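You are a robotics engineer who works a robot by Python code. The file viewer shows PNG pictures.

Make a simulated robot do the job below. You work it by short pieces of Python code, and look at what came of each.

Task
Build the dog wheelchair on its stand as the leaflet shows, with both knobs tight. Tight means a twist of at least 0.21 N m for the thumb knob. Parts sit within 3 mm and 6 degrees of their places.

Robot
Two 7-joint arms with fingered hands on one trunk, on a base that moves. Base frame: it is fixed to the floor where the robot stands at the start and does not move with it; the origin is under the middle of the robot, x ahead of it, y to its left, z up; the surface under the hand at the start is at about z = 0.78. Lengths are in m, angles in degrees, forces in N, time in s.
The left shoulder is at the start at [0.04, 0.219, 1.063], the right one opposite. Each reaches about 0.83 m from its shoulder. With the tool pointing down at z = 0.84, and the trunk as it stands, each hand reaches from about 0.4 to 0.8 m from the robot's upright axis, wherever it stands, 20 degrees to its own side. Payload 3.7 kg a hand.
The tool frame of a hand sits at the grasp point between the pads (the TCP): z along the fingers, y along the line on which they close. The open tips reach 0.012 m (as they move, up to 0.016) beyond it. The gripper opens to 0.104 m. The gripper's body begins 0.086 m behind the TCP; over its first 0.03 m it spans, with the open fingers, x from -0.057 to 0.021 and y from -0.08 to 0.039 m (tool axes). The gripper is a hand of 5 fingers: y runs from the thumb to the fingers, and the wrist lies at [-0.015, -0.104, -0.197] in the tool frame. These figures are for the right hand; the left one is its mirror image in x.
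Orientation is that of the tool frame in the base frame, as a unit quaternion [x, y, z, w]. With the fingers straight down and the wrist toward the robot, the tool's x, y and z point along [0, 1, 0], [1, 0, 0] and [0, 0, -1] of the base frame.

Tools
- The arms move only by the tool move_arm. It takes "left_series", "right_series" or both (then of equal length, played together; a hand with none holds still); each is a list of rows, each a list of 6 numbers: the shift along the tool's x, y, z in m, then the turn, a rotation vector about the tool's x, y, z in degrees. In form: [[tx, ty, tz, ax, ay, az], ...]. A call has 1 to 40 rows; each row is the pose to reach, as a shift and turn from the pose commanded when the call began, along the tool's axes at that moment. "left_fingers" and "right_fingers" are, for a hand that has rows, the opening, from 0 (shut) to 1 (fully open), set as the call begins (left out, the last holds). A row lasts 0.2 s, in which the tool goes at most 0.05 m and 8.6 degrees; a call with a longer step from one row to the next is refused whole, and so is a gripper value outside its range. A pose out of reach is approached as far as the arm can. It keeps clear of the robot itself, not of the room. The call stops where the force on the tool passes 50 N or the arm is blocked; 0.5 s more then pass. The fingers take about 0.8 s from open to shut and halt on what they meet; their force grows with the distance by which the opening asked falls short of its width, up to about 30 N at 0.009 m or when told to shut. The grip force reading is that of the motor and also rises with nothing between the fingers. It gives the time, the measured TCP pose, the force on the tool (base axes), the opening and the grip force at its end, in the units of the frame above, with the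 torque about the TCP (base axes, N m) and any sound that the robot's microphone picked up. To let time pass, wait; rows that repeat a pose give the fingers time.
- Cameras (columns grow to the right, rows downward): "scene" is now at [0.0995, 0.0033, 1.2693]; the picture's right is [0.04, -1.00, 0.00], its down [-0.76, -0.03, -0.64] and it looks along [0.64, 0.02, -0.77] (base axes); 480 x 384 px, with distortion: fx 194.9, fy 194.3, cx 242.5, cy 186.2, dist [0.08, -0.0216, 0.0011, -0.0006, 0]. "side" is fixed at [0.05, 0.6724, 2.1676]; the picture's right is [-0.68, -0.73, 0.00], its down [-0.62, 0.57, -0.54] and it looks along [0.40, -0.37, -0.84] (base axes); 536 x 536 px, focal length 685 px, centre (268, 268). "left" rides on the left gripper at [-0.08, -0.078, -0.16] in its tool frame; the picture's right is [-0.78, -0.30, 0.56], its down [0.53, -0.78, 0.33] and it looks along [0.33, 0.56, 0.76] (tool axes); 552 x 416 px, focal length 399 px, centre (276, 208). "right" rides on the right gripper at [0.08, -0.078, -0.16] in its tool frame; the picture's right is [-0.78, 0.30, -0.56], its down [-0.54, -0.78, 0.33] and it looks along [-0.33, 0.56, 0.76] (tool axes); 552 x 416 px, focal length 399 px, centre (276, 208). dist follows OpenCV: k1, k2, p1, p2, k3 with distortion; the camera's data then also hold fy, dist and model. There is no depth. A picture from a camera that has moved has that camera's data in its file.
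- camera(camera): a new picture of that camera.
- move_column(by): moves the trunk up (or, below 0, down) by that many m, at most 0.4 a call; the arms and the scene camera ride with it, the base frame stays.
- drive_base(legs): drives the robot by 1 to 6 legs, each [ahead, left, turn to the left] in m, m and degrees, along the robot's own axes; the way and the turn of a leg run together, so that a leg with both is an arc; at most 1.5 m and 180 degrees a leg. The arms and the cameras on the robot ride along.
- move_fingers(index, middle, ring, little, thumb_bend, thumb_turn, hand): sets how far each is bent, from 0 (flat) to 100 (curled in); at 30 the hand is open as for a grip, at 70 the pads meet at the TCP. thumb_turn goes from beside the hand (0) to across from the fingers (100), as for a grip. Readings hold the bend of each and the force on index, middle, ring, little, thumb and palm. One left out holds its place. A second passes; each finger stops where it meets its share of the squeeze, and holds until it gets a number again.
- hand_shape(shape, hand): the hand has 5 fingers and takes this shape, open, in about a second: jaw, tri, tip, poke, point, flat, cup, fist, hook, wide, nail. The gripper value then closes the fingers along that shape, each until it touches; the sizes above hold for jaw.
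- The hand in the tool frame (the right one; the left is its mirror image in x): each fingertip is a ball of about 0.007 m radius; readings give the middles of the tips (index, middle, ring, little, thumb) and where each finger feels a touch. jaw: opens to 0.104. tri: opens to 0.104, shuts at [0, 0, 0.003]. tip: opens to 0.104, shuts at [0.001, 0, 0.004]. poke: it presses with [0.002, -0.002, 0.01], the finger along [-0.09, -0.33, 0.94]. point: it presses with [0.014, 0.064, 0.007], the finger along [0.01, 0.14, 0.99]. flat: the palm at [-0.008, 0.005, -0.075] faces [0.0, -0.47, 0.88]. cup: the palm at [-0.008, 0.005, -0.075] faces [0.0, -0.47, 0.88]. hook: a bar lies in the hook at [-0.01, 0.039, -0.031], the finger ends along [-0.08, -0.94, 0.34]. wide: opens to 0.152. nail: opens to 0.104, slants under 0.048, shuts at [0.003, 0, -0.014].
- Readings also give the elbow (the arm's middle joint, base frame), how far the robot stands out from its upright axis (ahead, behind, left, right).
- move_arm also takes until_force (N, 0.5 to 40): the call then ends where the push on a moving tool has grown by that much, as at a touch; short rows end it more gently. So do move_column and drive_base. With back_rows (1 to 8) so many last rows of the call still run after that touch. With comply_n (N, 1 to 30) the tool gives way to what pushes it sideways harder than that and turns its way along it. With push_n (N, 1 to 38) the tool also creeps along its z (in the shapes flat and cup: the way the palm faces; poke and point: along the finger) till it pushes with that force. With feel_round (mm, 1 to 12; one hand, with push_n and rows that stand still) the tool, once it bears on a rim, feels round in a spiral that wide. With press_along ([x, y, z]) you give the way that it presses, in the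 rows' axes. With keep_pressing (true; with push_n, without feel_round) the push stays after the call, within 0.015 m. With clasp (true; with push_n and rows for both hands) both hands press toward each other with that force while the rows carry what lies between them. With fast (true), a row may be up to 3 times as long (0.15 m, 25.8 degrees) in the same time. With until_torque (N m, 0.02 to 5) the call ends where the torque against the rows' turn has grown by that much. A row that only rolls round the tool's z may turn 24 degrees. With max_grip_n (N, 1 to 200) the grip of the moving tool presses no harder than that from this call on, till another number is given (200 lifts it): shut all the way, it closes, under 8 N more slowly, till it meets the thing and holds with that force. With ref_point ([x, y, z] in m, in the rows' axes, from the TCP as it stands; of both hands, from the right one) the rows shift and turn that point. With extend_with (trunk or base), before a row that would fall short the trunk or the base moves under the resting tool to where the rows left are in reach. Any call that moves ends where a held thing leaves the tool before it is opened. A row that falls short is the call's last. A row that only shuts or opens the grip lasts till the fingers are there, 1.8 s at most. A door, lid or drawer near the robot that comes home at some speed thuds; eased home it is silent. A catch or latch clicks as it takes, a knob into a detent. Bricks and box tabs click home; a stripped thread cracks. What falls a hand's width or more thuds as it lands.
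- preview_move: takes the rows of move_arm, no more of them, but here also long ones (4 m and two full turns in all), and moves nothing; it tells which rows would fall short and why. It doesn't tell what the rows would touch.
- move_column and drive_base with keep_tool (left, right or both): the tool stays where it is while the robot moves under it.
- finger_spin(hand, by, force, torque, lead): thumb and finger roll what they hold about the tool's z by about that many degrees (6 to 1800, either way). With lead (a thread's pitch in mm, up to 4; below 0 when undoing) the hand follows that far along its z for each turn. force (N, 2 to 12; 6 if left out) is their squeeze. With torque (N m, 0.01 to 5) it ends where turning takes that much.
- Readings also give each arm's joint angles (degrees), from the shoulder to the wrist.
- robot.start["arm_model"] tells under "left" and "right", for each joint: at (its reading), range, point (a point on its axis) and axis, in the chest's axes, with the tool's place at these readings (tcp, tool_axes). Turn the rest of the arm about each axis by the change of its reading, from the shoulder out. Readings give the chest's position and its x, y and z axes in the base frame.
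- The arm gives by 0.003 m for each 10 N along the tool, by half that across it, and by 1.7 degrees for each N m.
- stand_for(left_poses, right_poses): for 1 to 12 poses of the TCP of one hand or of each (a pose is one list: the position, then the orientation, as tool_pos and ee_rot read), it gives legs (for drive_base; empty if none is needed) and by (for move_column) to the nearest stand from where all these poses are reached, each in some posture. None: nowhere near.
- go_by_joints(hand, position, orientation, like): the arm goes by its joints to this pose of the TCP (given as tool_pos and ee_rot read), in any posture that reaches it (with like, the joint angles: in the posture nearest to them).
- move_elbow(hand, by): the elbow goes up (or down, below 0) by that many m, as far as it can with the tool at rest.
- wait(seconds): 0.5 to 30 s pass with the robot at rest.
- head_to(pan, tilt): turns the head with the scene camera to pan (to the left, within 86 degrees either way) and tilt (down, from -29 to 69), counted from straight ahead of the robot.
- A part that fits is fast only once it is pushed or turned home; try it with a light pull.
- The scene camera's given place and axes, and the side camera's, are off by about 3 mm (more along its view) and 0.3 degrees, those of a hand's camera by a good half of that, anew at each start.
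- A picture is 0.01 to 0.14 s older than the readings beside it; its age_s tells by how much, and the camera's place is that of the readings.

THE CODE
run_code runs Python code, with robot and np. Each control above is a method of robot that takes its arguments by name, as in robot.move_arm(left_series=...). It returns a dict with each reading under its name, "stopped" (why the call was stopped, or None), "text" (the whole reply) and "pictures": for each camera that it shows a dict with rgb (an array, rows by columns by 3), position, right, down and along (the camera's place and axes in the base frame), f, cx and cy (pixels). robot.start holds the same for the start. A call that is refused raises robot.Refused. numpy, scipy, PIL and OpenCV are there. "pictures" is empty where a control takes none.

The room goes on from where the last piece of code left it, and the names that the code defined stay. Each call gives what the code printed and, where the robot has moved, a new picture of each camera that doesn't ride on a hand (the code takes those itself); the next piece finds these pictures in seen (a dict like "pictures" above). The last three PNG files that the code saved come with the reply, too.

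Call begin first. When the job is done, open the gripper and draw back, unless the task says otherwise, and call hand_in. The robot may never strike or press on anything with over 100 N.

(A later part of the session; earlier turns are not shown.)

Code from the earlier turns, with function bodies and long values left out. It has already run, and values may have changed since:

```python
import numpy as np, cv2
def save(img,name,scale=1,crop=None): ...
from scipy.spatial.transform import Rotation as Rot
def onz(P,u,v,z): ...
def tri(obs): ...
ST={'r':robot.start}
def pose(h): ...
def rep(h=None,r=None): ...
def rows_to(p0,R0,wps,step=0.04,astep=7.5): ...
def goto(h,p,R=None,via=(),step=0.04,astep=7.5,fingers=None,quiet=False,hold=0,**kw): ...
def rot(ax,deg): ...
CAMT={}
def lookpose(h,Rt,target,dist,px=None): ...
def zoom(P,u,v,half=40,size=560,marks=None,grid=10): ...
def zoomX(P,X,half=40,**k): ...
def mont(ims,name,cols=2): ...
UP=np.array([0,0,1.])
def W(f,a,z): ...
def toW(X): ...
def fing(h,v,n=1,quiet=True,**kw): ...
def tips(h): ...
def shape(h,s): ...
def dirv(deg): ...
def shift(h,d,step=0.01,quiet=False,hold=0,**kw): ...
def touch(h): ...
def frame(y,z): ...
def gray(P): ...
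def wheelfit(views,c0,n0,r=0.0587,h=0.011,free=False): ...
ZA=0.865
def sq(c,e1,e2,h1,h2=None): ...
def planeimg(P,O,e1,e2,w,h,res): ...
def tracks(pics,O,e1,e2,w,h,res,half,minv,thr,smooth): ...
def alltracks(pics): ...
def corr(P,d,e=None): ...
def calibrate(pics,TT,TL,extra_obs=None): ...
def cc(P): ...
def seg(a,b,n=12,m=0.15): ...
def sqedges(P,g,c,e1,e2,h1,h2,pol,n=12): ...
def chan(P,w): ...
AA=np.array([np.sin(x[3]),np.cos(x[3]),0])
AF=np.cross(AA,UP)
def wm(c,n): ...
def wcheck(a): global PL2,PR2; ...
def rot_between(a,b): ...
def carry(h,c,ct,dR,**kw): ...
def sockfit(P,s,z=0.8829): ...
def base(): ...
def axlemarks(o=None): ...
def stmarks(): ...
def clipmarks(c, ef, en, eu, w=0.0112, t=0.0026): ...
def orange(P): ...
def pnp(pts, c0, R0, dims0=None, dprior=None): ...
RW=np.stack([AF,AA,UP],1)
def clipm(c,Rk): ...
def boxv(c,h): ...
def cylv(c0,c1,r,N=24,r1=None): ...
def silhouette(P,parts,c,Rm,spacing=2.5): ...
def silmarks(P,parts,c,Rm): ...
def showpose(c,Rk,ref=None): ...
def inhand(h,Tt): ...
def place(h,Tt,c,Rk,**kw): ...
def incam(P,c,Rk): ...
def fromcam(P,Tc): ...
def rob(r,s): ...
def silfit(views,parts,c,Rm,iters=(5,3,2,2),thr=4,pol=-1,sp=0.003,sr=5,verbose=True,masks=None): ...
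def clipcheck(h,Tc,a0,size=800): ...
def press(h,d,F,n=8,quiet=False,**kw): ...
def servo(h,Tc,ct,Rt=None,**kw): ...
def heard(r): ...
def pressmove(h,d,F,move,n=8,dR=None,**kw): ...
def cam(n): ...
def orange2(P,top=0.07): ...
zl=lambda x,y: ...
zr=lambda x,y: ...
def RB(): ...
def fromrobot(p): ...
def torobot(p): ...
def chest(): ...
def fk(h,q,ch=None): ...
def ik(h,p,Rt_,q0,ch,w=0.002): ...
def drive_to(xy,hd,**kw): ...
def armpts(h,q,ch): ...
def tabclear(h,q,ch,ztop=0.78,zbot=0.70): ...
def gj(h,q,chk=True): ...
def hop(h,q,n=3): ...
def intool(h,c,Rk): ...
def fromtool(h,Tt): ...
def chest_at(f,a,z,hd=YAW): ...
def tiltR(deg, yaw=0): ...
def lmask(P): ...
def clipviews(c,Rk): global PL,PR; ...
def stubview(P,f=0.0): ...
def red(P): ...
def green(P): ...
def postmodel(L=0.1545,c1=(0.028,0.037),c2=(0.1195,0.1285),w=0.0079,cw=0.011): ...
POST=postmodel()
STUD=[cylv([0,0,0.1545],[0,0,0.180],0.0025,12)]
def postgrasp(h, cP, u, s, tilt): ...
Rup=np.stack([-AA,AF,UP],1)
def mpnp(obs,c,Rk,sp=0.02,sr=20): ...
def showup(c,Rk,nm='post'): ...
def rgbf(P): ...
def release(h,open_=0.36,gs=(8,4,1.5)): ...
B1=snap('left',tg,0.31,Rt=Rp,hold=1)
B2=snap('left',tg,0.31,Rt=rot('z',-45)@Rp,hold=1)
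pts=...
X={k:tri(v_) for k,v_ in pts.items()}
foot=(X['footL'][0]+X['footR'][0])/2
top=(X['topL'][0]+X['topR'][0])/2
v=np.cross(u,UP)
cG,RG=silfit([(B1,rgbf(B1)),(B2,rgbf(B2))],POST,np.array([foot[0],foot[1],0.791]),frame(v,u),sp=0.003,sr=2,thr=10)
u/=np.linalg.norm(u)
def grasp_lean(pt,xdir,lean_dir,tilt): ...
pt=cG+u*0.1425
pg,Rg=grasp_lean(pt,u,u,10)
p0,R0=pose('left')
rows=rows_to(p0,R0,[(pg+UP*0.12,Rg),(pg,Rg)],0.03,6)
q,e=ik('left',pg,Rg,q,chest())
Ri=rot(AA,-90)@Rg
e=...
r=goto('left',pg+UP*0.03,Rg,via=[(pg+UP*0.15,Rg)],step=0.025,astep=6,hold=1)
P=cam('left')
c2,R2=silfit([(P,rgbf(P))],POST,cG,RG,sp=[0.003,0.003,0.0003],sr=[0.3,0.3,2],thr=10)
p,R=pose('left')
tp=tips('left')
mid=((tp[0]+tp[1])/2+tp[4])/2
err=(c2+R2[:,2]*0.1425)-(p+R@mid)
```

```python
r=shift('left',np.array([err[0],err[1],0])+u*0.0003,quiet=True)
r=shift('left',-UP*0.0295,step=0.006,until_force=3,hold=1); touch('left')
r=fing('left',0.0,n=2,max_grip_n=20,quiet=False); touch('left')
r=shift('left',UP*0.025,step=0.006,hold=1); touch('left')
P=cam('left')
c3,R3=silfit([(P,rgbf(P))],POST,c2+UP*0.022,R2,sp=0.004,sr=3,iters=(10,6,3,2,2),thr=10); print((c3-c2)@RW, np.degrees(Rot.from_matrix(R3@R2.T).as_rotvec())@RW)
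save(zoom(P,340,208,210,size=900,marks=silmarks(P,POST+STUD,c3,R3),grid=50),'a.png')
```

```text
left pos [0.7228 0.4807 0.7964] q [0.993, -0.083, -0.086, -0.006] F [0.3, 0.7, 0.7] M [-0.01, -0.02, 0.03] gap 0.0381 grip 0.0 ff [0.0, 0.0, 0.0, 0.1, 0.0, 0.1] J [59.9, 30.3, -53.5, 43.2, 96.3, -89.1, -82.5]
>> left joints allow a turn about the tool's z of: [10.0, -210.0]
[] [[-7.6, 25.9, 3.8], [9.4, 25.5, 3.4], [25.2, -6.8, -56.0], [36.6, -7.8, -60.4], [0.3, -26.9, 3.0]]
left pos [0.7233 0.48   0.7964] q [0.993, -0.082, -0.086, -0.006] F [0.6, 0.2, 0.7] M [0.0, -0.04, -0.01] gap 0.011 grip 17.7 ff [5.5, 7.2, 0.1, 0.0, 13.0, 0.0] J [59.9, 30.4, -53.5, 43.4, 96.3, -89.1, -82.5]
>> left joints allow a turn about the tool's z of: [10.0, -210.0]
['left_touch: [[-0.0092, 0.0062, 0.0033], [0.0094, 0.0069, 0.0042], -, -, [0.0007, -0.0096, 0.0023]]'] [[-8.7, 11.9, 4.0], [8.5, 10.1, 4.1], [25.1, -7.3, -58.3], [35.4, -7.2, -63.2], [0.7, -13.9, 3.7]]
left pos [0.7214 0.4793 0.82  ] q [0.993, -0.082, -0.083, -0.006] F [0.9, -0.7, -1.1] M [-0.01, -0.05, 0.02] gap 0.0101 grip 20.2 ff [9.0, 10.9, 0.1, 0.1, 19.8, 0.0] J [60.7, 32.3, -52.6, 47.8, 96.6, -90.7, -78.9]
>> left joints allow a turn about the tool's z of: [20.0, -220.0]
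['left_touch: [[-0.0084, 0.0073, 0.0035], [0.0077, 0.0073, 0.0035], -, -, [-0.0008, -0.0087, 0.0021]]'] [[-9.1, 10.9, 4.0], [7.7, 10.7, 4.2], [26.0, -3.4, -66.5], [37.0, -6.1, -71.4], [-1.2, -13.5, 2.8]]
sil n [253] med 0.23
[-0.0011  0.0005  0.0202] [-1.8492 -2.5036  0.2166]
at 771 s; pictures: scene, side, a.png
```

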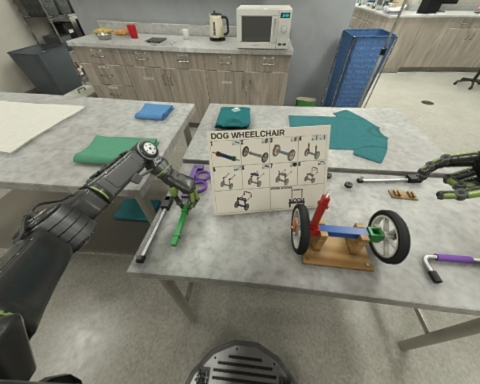

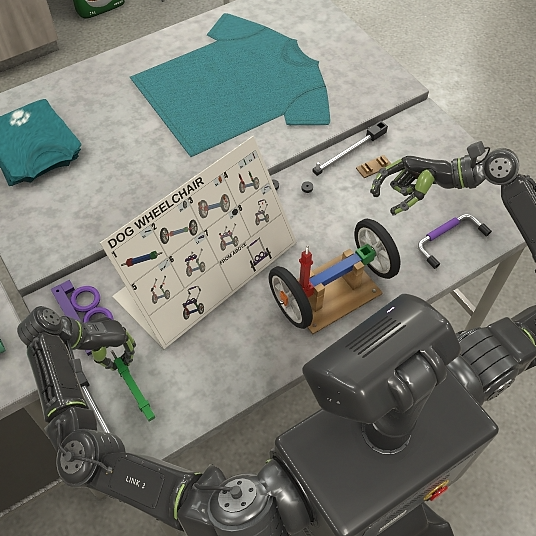

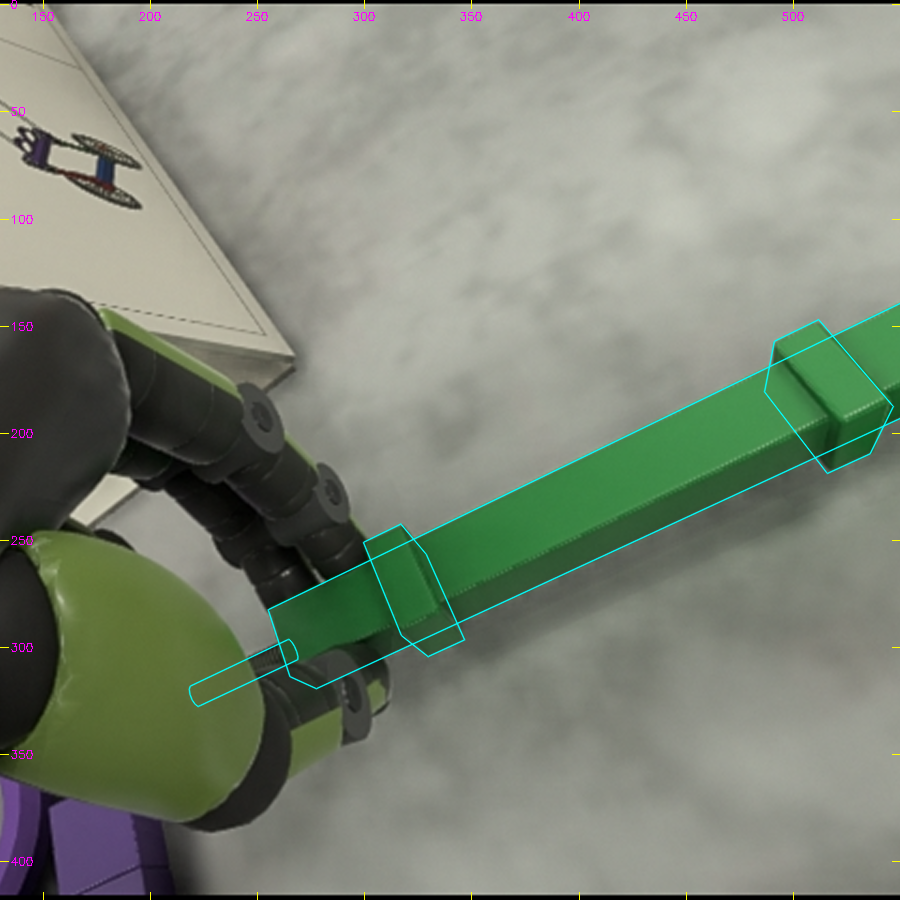

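```python
Tp=intool('left',c3,R3); Tc=incam(P,c3,R3)
p,R=pose('left')
r=goto('left',W(0.06,0.48,1.02),R,via=[(p+UP*0.08,R)],step=0.025,quiet=True); print(r['left_finger_gap'])
r=drive_to(W(-0.59,0.25,0)[:2],base()[2])
c,Rk=fromtool('left',Tp); print(RW.T@Rk)
RupG=rot(AA,-90)@frame(-AA,AF); print(RW.T@RupG)
Ri=RupG@Tp[1].T
p0,R0=pose('left'); wps=[(W(-0.06,0.42,1.12),Ri)]
rows=rows_to(p0,R0,wps,0.03,5); print(len(rows),robot.preview_move(left_series=rows)['text'][:300])
r=goto('left',*wps[0],step=0.03,astep=5); print(toW(r['left_elbow']))
P=cam('left'); c,Rk=fromcam(P,Tc); save(zoom(P,340,208,210,size=900,marks=silmarks(P,POST+STUD,c,Rk),grid=50),'a.png')
```

```text
0.0097
base [0.0128, 0.3488, -9.8] [-0.5932  0.2479  0.    ] [0.615, 0.344, 0.474, 0.587] None
[[-0.0385  0.0144  0.9992]
 [ 0.0578 -0.9982  0.0166]
 [ 0.9976  0.0584  0.0376]]
[[-1. -0.  0.]
 [-0. -1.  0.]
 [ 0.  0.  1.]]
18 every row is in reach
left fingertips at the last pose, as now bent (base frame): [[0.568, 0.412, 1.11], [0.572, 0.412, 1.127], [0.509, 0.435, 1.157], [0.507, 0.437, 1.17], [0.572, 0.437, 1.119]]
left pos [0.5672 0.4237 1.1201] q [0.778, -0.047, 0.626, 0.038] F [0.6, 0.3, -0.4] M [0.01, 0.01, -0.02] gap 0.0102 grip 19.9 ff [9.3, 10.4, 0.0, 0.1, 19.5, 0.1] J [46.9, 56.1, -34.8, 128.8, 45.3, -44.0, -49.8]
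>> left joints allow a turn about the tool's z of: [220.0, -80.0]
[-0.4106  0.7264  1.0458]
at 779 s; pictures: scene, side, a.png
```

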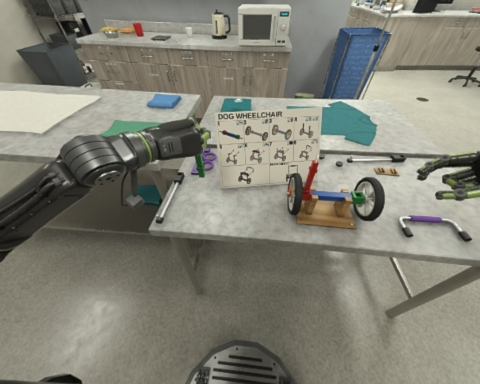

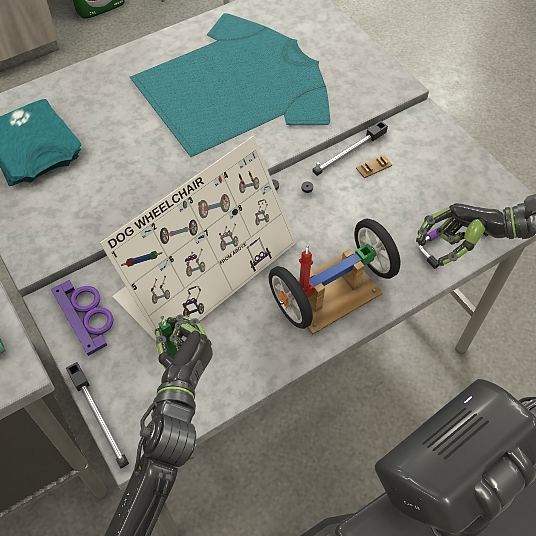

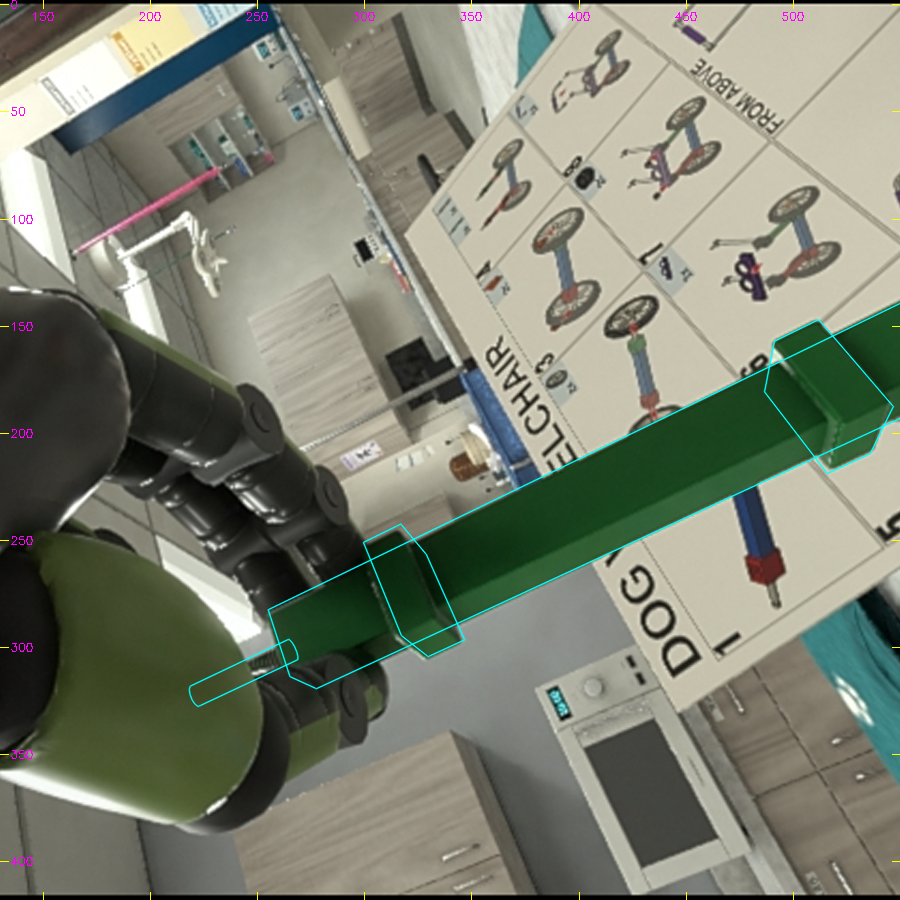

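```python
r=goto('left',W(-0.08,0.36,1.13),Ri,step=0.03,quiet=True)
r=drive_to(W(-0.57,-0.10,0)[:2],base()[2]); print(toW(pose('left')[0]),toW(pose('right')[0]))
c,Rk=fromtool('left',Tp)
r=carry('left',c,W(-0.02,-0.08,0.97),RupG@Rk.T,step=0.025,quiet=True)
c,Rk=fromtool('left',Tp)
r=carry('left',c,W(0,-0.082,0.905),RupG@Rk.T,step=0.015,hold=1); print(toW(r['left_elbow']))
r=shape('right','tip'); r=fing('right',0.1)
Rs_=rot('z',75)@tiltR(38); pv=lookpose('right',Rs_,W(0,-0.086,0.90),0.31); print(toW(pv),toW(pv+Rs_@CAMT['right'][0]))
p0,R0=pose('right'); rows=rows_to(p0,R0,[(pv+UP*0.08-AA*0.05,Rs_),(pv,Rs_)],0.03,6); print(len(rows),robot.preview_move(right_series=rows)['text'][:400])
```

```text
base [-0.0267, 0.0003, -9.9] [-0.5706 -0.1021  0.    ] [0.53, 0.345, 0.507, 0.588] None
[-0.0557  0.0076  1.1296] [-0.1448 -0.4381  1.0971]
left pos [ 0.5382 -0.0848  1.0503] q [0.777, -0.048, 0.627, 0.036] F [1.0, -0.3, -0.6] M [0.0, -0.02, 0.01] gap 0.0108 grip 20.1 ff [9.1, 10.4, 0.1, 0.0, 19.4, 0.1] J [47.9, 26.3, -51.0, 116.5, 14.2, -50.8, -42.7]
>> left joints allow a turn about the tool's z of: [230.0, -50.0]
[-0.308   0.248   0.9765]
[ 0.0308 -0.2277  0.9344] [-0.0871 -0.3617  1.0119]
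18 every row is in reach
right fingertips at the last pose, as now bent (base frame): [[0.545, -0.223, 0.937], [0.537, -0.264, 0.97], [0.548, -0.277, 0.974], [0.557, -0.287, 0.979], [0.54, -0.236, 0.927]]
at 790 s; pictures: scene, side
```

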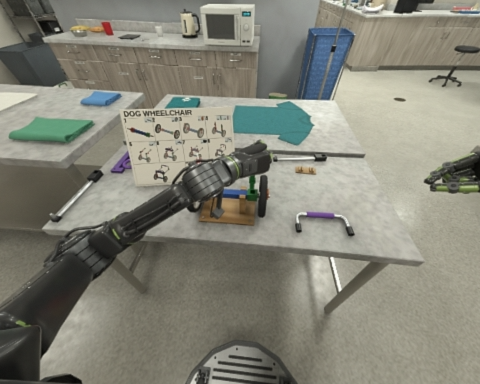

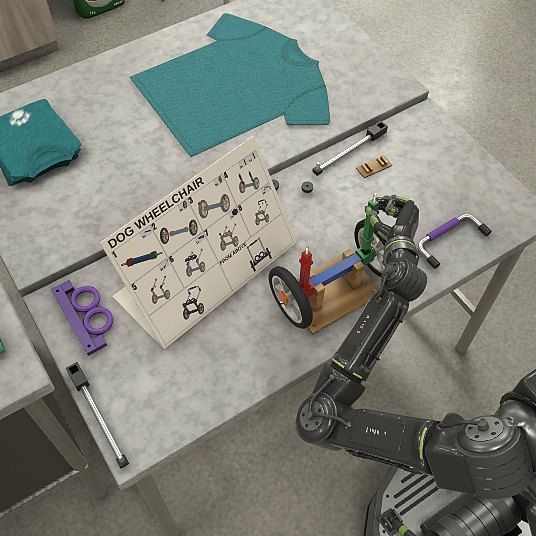

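```python
r=goto('right',pv,Rs_,via=[(pv+UP*0.08-AA*0.05,Rs_)],step=0.03,astep=6,hold=1); print(toW(r['right_elbow']))
PL=cam('left'); PR=cam('right')
c,Rk=fromcam(PL,Tc)
def showrel(c,Rk,Rref,nm=''): print(nm,toW(c),np.degrees(Rot.from_matrix(RW.T@Rk@Rref.T@RW).as_rotvec()).round(2))
showrel(c,Rk,RupG,'by left cam')
mont([zoomX(PR,W(0,-0.086,0.93),120,size=700,marks=silmarks(PR,POST+STUD,c,Rk)+[sq(W(0,-0.086,0.883),AF,AA,0.009)],grid=20),zoom(PL,400,208,160,size=700,marks=silmarks(PL,POST+STUD,c,Rk),grid=50)],'a.png')
```

```text
right pos [ 0.5421 -0.2289  0.9363] q [0.206, 0.923, 0.317, 0.072] F [-0.2, 0.1, 0.2] M [0.0, 0.01, -0.03] gap 0.0098 grip 0.1 ff [0.1, 0.0, 0.1, 0.0, 0.0, 0.0] J [47.1, 23.8, -18.9, 61.8, 100.9, -75.3, -71.4]
>> right joints allow a turn about the tool's z of: [230.0, -40.0]
[-0.2973 -0.4427  0.9783]
by left cam [ 0.0046 -0.0837  0.9045] [-0.07  0.29  0.08]
at 794 s; pictures: scene, side, a.png
```

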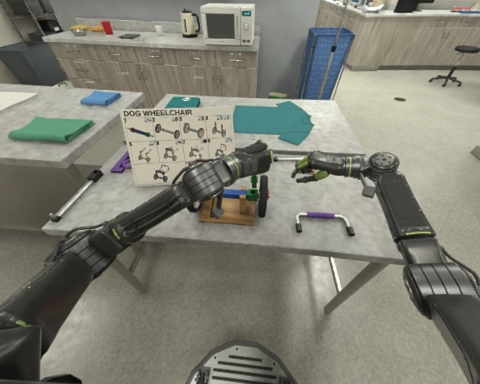

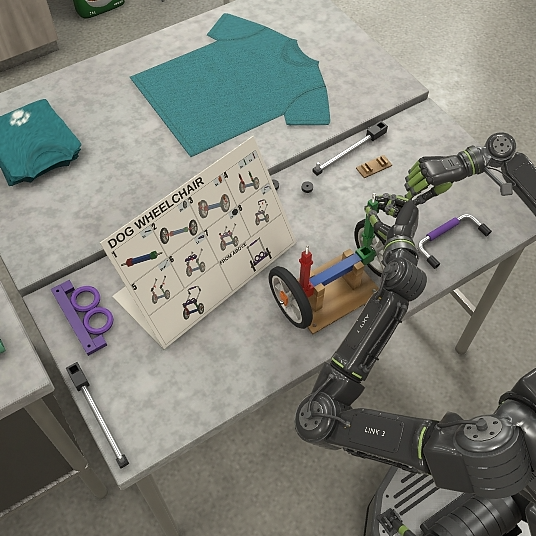

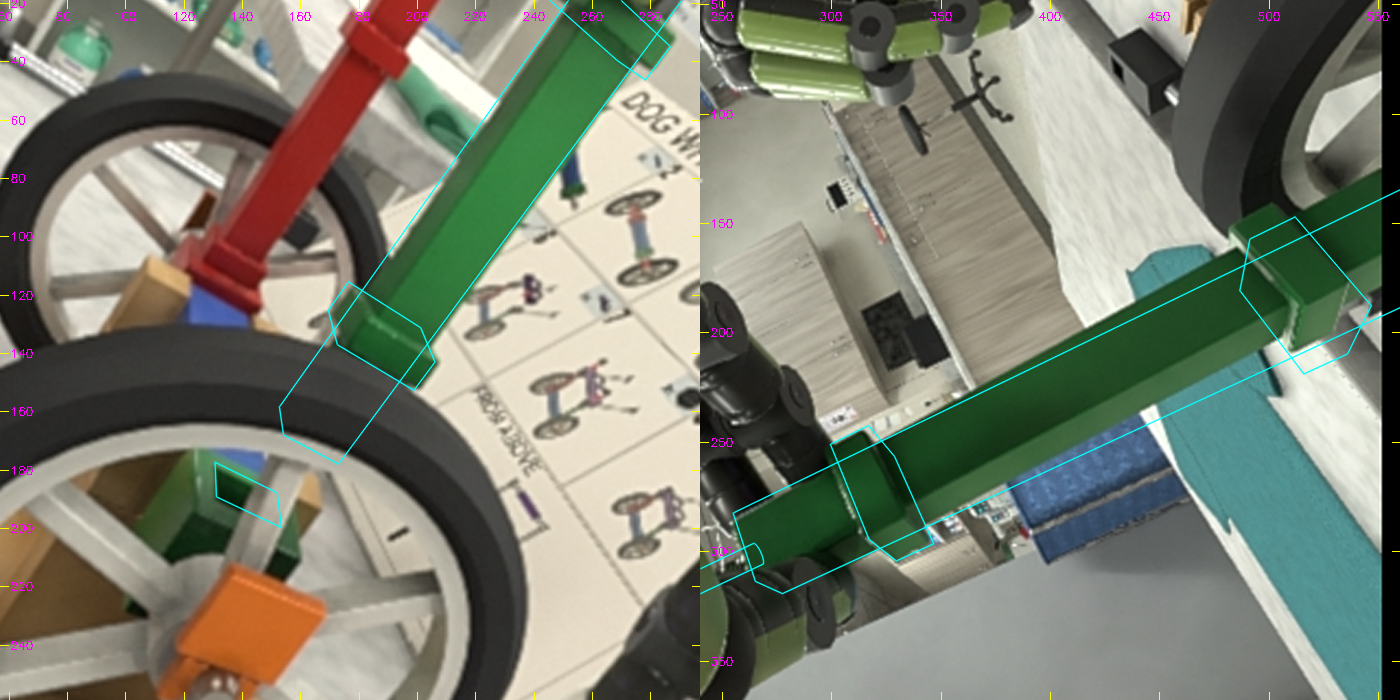

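```python
Rk0=rot(AF,-2)@Rk; c0=c+Rk[:,2]*0.14-Rk0[:,2]*0.14
c,Rk=silfit([(PL,rgbf(PL)),(PR,rgbf(PR))],POST,c0,Rk0,sp=0.003,sr=2.5,iters=(8,5,3,2,2),thr=8); showrel(c,Rk,RupG,'both')
cr,Rr=silfit([(PR,rgbf(PR)),(PL,rgbf(PL))],POST,W(0,0.084,0.855),Rup,sp=0.002,sr=1,iters=(4,3,2,2),thr=10); showup(cr,Rr,'red')
cw,n=wheelfit([PR],W(0,-0.122,ZA),AA); print('wheel',toW(cw),np.degrees([n@AF,n@UP]).round(1))
mont([zoomX(PR,W(0,-0.086,0.93),120,size=700,marks=silmarks(PR,POST+STUD,c,Rk)+silmarks(PR,POST,cr,Rr)+[sq(W(0,-0.086,0.883),AF,AA,0.009)],grid=20),zoom(PL,400,208,160,size=700,marks=silmarks(PL,POST+STUD,c,Rk),grid=50)],'a.png')
```

```text
sil n [254, 132] med 0.21
both [ 0.0041 -0.0899  0.9054] [-2.82  0.63 -1.52]
sil n [106, 0] med 0.25
red [-0.0003  0.0845  0.8557] [-0.25 -0.07 -0.46]
fit n [121] med res 0.01
wheel [-0.0005 -0.1232  0.8657] [-0.2 -0.1]
at 794 s; pictures: a.png
```

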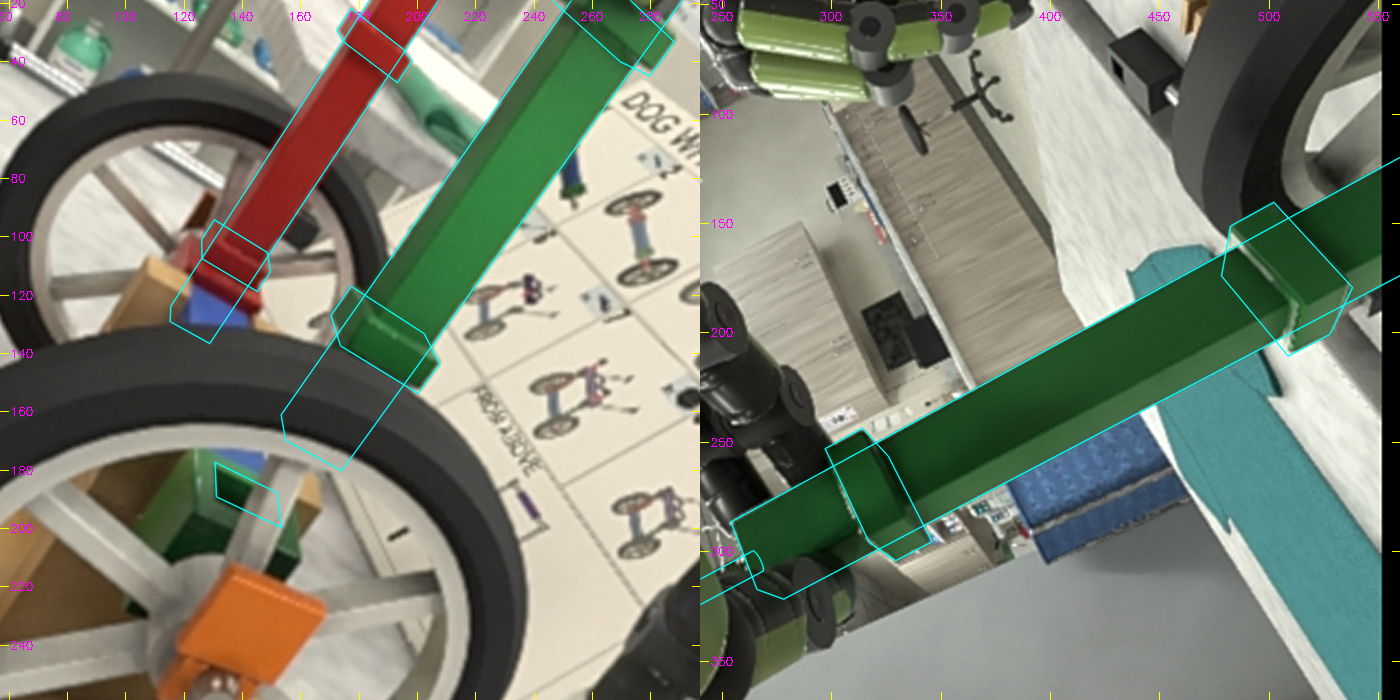

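```python
Tc=incam(PL,c,Rk)
r=carry('left',c,W(-0.0005,-0.086,0.889),RupG@Rk.T,step=0.005,astep=2,hold=1,until_force=3)
PL=cam('left'); PR=cam('right')
c,Rk=fromcam(PL,Tc); showrel(c,Rk,RupG,'by left cam')
c,Rk=silfit([(PL,rgbf(PL)),(PR,rgbf(PR))],POST,c,Rk,sp=0.002,sr=1.5,iters=(4,3,2,2),thr=8); showrel(c,Rk,RupG,'both')
cw,n=wheelfit([PL],W(0,-0.123,ZA),AA); print('wheel by left',toW(cw),np.degrees([n@AF,n@UP]).round(1))
mont([zoomX(PR,W(0,-0.086,0.90),60,size=700,marks=silmarks(PR,POST+STUD,c,Rk)+[sq(W(0,-0.086,0.883),AF,AA,0.009)],grid=20),zoom(PL,450,150,110,size=700,marks=silmarks(PL,POST+STUD,c,Rk)+wm(cw,n),grid=50)],'a.png')
```

```text
left pos [ 0.5304 -0.088   1.0328] q [0.775, -0.052, 0.63, 0.009] F [-0.3, 0.4, -0.7] M [-0.01, 0.02, 0.03] gap 0.0104 grip 20.0 ff [9.7, 11.5, 0.0, 0.0, 20.3, 0.1] J [46.2, 24.7, -52.8, 117.2, 9.4, -54.1, -42.5]
>> left joints allow a turn about the tool's z of: [220.0, -50.0]
by left cam [-0.0012 -0.0869  0.8892] [-0.04  0.07  0.02]
sil n [243, 131] med 0.22
both [-0.0017 -0.0845  0.8895] [ 0.87  0.23 -0.06]
fit n [46] med res 0.34
wheel by left [ 0.0599 -0.1542  0.8453] [-2.5 -5. ]
at 795 s; pictures: scene, side, a.png
```

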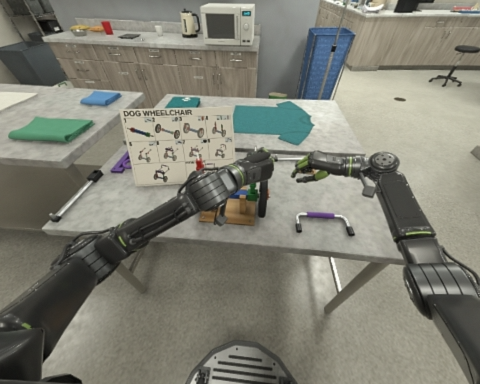

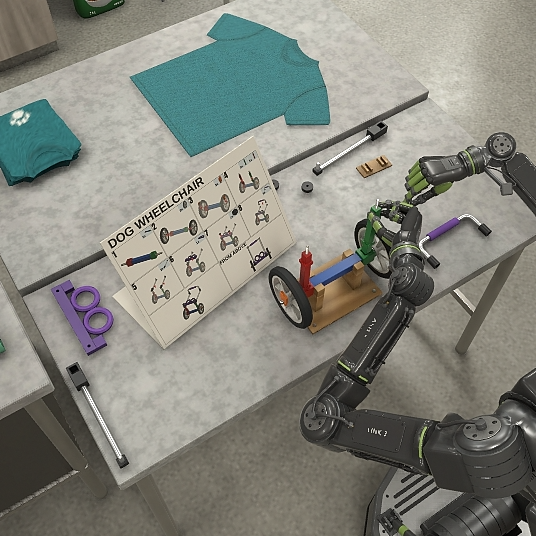

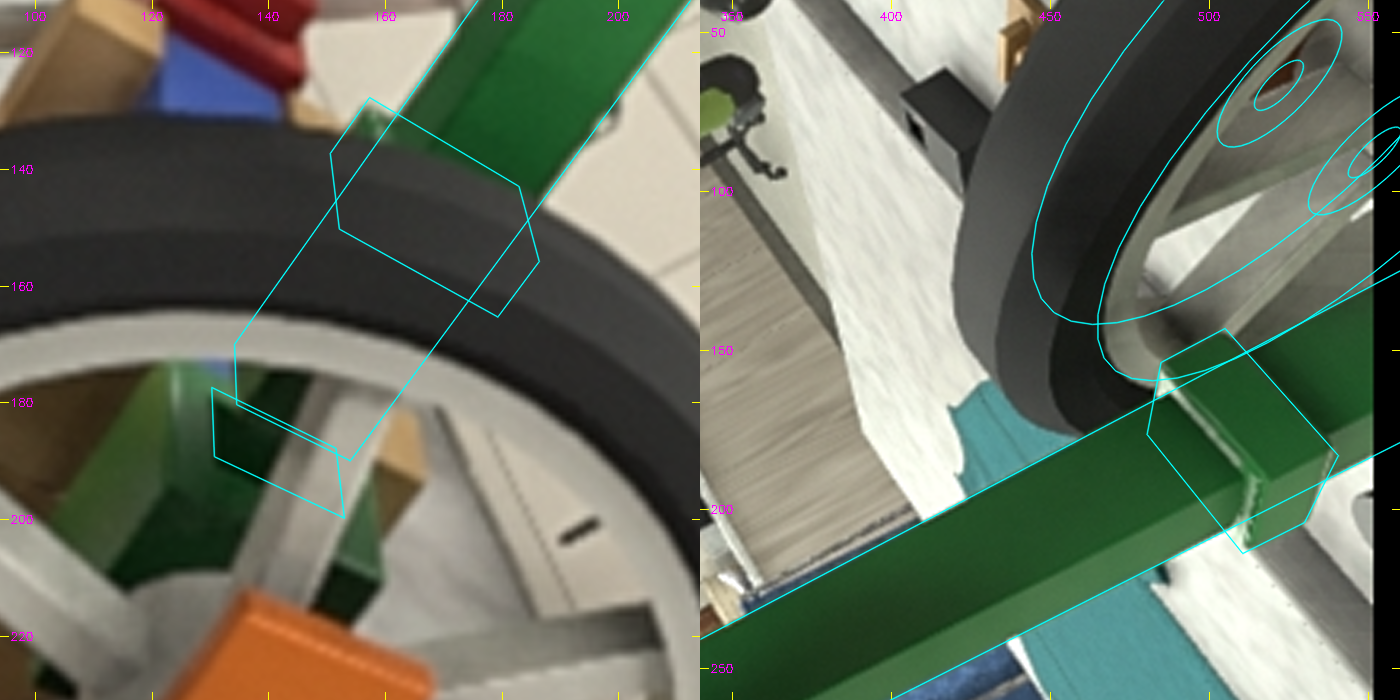

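```python
Tc=incam(PL,c,Rk)
r=shift('left',AF*0.001-AA*0.0015,quiet=True)
z0=pose('left')[0][2]
r=shift('left',-UP*0.012,step=0.002,until_force=3,hold=1); print(pose('left')[0][2]-z0)
def gcheck():
    global PL,PR,c,Rk,Tc
    PL=cam('left'); PR=cam('right')
    c,Rk=fromcam(PL,Tc); showrel(c,Rk,RupG,'by left cam')
    c,Rk=silfit([(PL,rgbf(PL)),(PR,rgbf(PR))],POST,c,Rk,sp=0.002,sr=1.5,iters=(5,3,2,2),thr=8); showrel(c,Rk,RupG,'both'); Tc=incam(PL,c,Rk)
    mont([zoomX(PR,W(0,-0.086,0.90),60,size=700,marks=silmarks(PR,POST+STUD,c,Rk)+[sq(W(0,-0.086,0.883),AF,AA,0.009)],grid=20),zoom(PL,400,208,160,size=700,marks=silmarks(PL,POST+STUD,c,Rk),grid=50)],'a.png')
gcheck()
```

```text
left pos [ 0.532  -0.0895  1.0238] q [0.775, -0.052, 0.63, 0.009] F [0.1, -1.0, 1.5] M [-0.04, 0.03, 0.0] gap 0.0105 grip 20.3 ff [10.3, 11.5, 0.1, 0.1, 20.4, 0.1] J [45.1, 24.6, -53.1, 116.3, 8.1, -52.6, -42.4]
STOPPED stopped in row 7 (left hand): the force on the tool changed by as much as was asked; the commanded pose now lies on the row's line, as far along as the tool got
>> left joints allow a turn about the tool's z of: [220.0, -50.0] | stopped in row 7 (left hand): the force on the tool changed by as much as was asked; the commanded pose now lies on the row's line, as far along as the tool got
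-0.008799999999999919
by left cam [ 0.0003 -0.0856  0.8808] [ 0.92  0.11 -0.05]
sil n [247, 138] med 0.23
both [ 0.0006 -0.0854  0.881 ] [ 0.93 -0.12 -0.66]
at 797 s; pictures: scene, side, a.png
```

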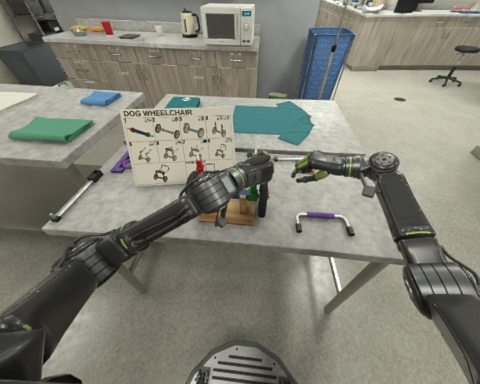

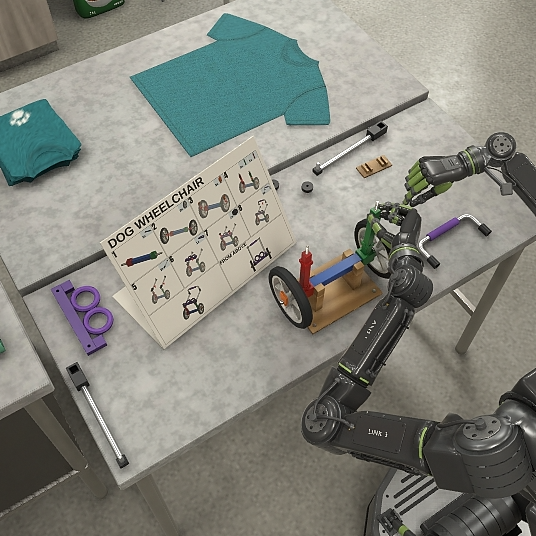

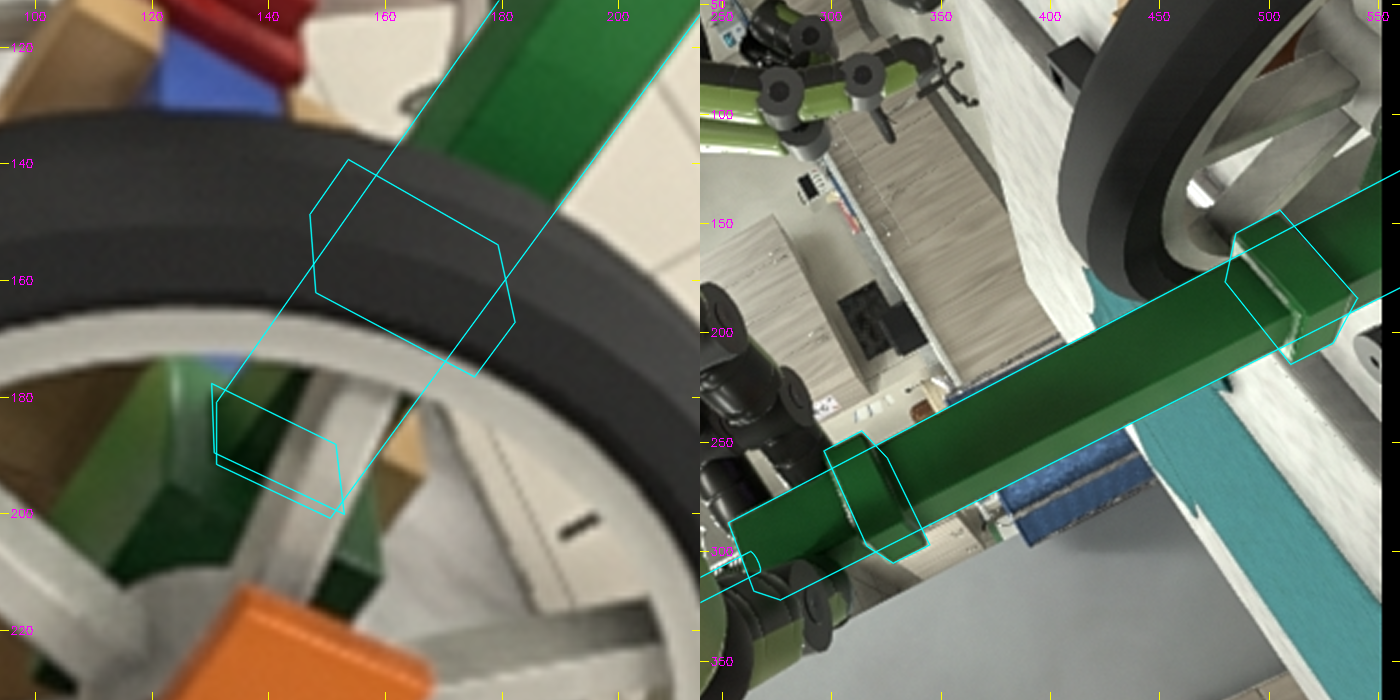

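```python
z0=pose('left')[0][2]
r=shift('left',-UP*0.012+AA*0.0007-AF*0.0003,step=0.003,until_force=7,hold=1); print(pose('left')[0][2]-z0)
gcheck()
```

```text
left pos [ 0.5308 -0.0896  1.0117] q [0.775, -0.052, 0.63, 0.01] F [0.9, -0.4, 1.6] M [-0.02, 0.02, -0.05] gap 0.0106 grip 19.8 ff [10.2, 11.6, 0.1, 0.1, 20.5, 0.1] J [43.6, 24.6, -53.5, 115.8, 6.6, -51.1, -42.1]
>> left joints allow a turn about the tool's z of: [220.0, -50.0]
-0.0121
by left cam [-0.0004 -0.0865  0.8679] [ 0.87 -0.12 -0.75]
sil n [234, 122] med 0.23
both [ 0.0007 -0.086   0.8683] [ 1.01 -0.53 -1.72]
at 799 s; pictures: scene, side, a.png
```

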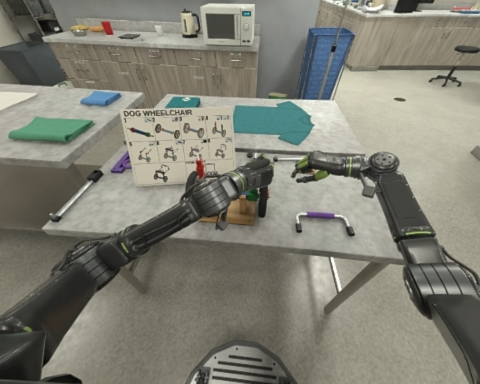

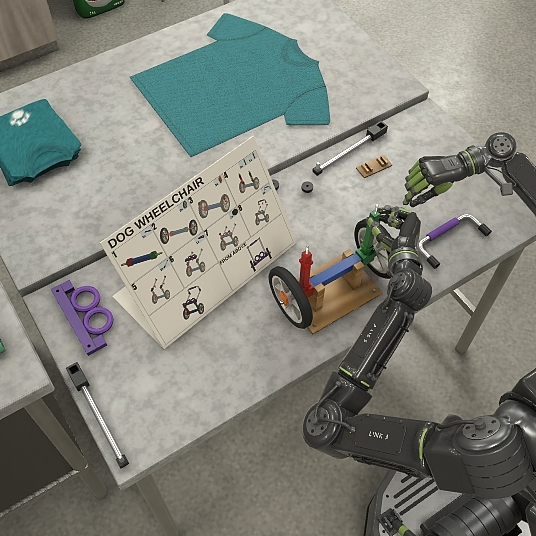

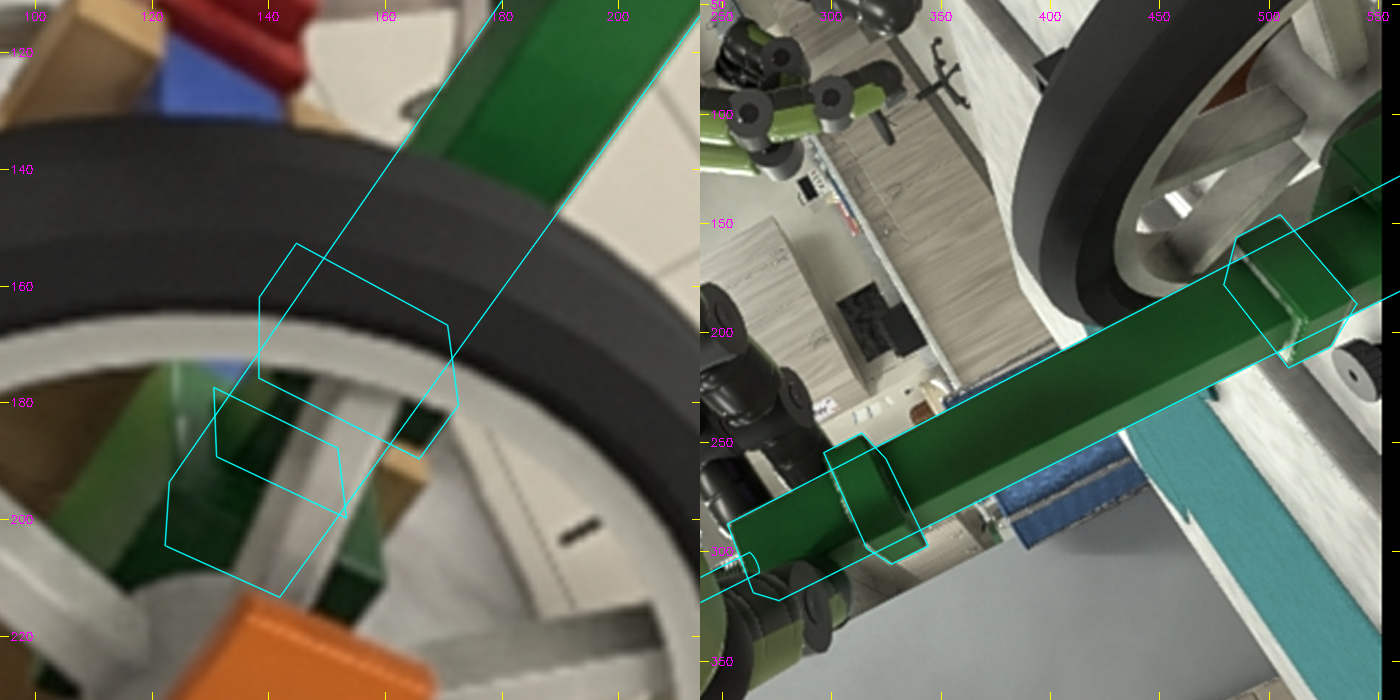

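```python
z0=pose('left')[0][2]
r=shift('left',-UP*0.017+AA*0.001+AF*0.0007,step=0.003,until_force=9,hold=1); print(pose('left')[0][2]-z0, heard(r))
gcheck()
```

```text
left pos [ 0.5324 -0.0886  0.9989] q [0.773, -0.05, 0.633, 0.012] F [0.2, 0.7, 5.9] M [-0.1, -0.02, -0.01] gap 0.0103 grip 19.9 ff [11.3, 9.9, 0.0, 0.1, 20.9, 0.1] J [41.6, 24.8, -53.7, 114.6, 4.6, -48.4, -41.8]
>> left joints allow a turn about the tool's z of: [210.0, -50.0] | heard: snap
-0.012800000000000034 ['heard: snap']
by left cam [ 0.0011 -0.0843  0.8552] [ 0.79 -0.91 -1.67]
sil n [220, 107] med 0.24
both [-0.0009 -0.0855  0.8556] [ 0.58  0.81 -1.24]
at 800 s; pictures: scene, side, a.png
```

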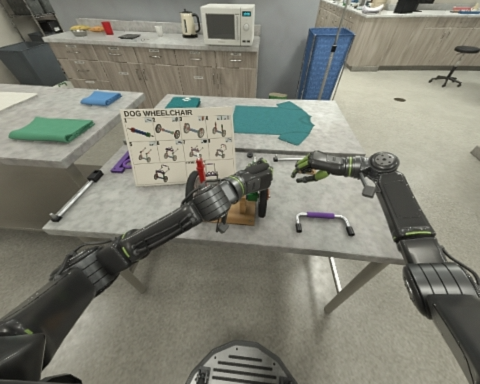

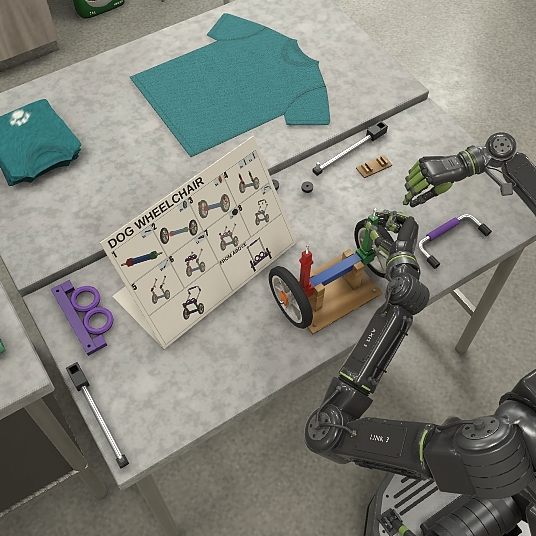

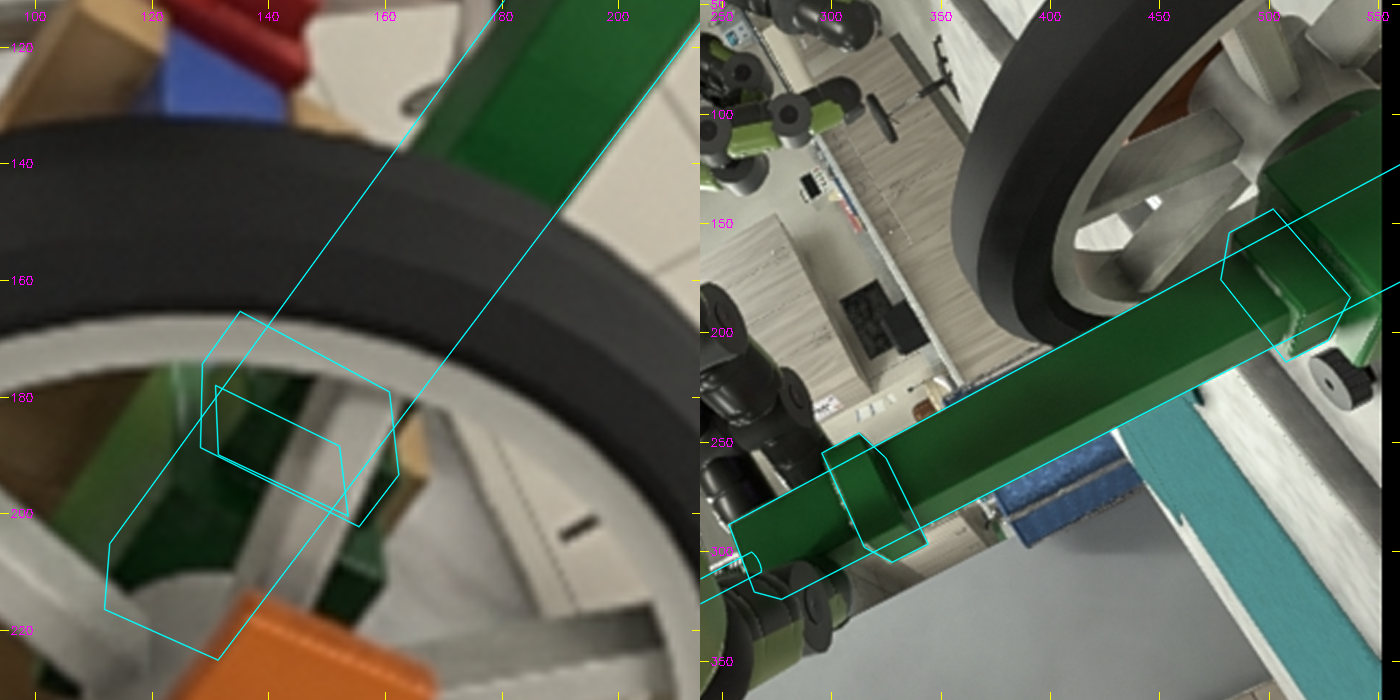

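```python
r=shift('left',UP*0.0008,quiet=True); print(r['left_force'])
r=release('left',0.42,gs=(10,5,1.5))
r=shift('left',-AF*0.06+UP*0.01,step=0.012,max_grip_n=200); print(heard(r))
PL=cam('left'); PR=cam('right')
cg,Rgp=silfit([(PL,rgbf(PL)),(PR,rgbf(PR))],POST,W(0,-0.086,0.855),RupG,sp=0.002,sr=1.5,iters=(4,3,2,2),thr=8); showrel(cg,Rgp,RupG,'green')
cr,Rr=silfit([(PR,rgbf(PR))],POST,W(0,0.084,0.855),Rup,sp=0.002,sr=1,iters=(4,3,2,2),thr=10); showup(cr,Rr,'red')
mont([zoomX(PR,W(0,-0.086,0.93),120,size=700,marks=silmarks(PR,POST+STUD,cg,Rgp),grid=20),zoom(PL,380,208,170,size=700,marks=silmarks(PL,POST+STUD,cg,Rgp),grid=50)],'a.png')
```

```text
[0.2, -0.2, 6.2]
10 [-0.4, 0.0, 4.9] [6.4, 6.0, 0.0, 0.0, 12.2, 0.1] []
5 [-0.3, 0.5, 4.1] [4.2, 4.0, 0.1, 0.1, 6.8, 0.1] []
1.5 [-0.1, 0.4, 4.6] [3.9, 1.9, 0.1, 0.0, 3.2, 0.1] []
open [-0.2, -0.8, 0.5] [0.1, 0.0, 0.0, 0.0, 0.0, 0.1] []
left pos [ 0.4732 -0.0754  1.0058] q [0.774, -0.053, 0.631, 0.01] F [0.3, 0.2, -0.4] M [0.03, 0.0, 0.0] gap 0.0434 grip 0.0 ff [0.1, 0.0, 0.1, 0.1, 0.1, 0.0] J [36.7, 26.3, -54.3, 127.4, 0.0, -57.5, -40.3]
>> left joints allow a turn about the tool's z of: [180.0, -50.0]
[]
sil n [190, 124] med 0.23
green [ 0.0005 -0.0862  0.8553] [ 0.12  0.13 -1.34]
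sil n [103] med 0.24
red [-0.0002  0.0844  0.8556] [-0.12 -0.1  -0.4 ]
at 807 s; pictures: scene, side, a.png
```

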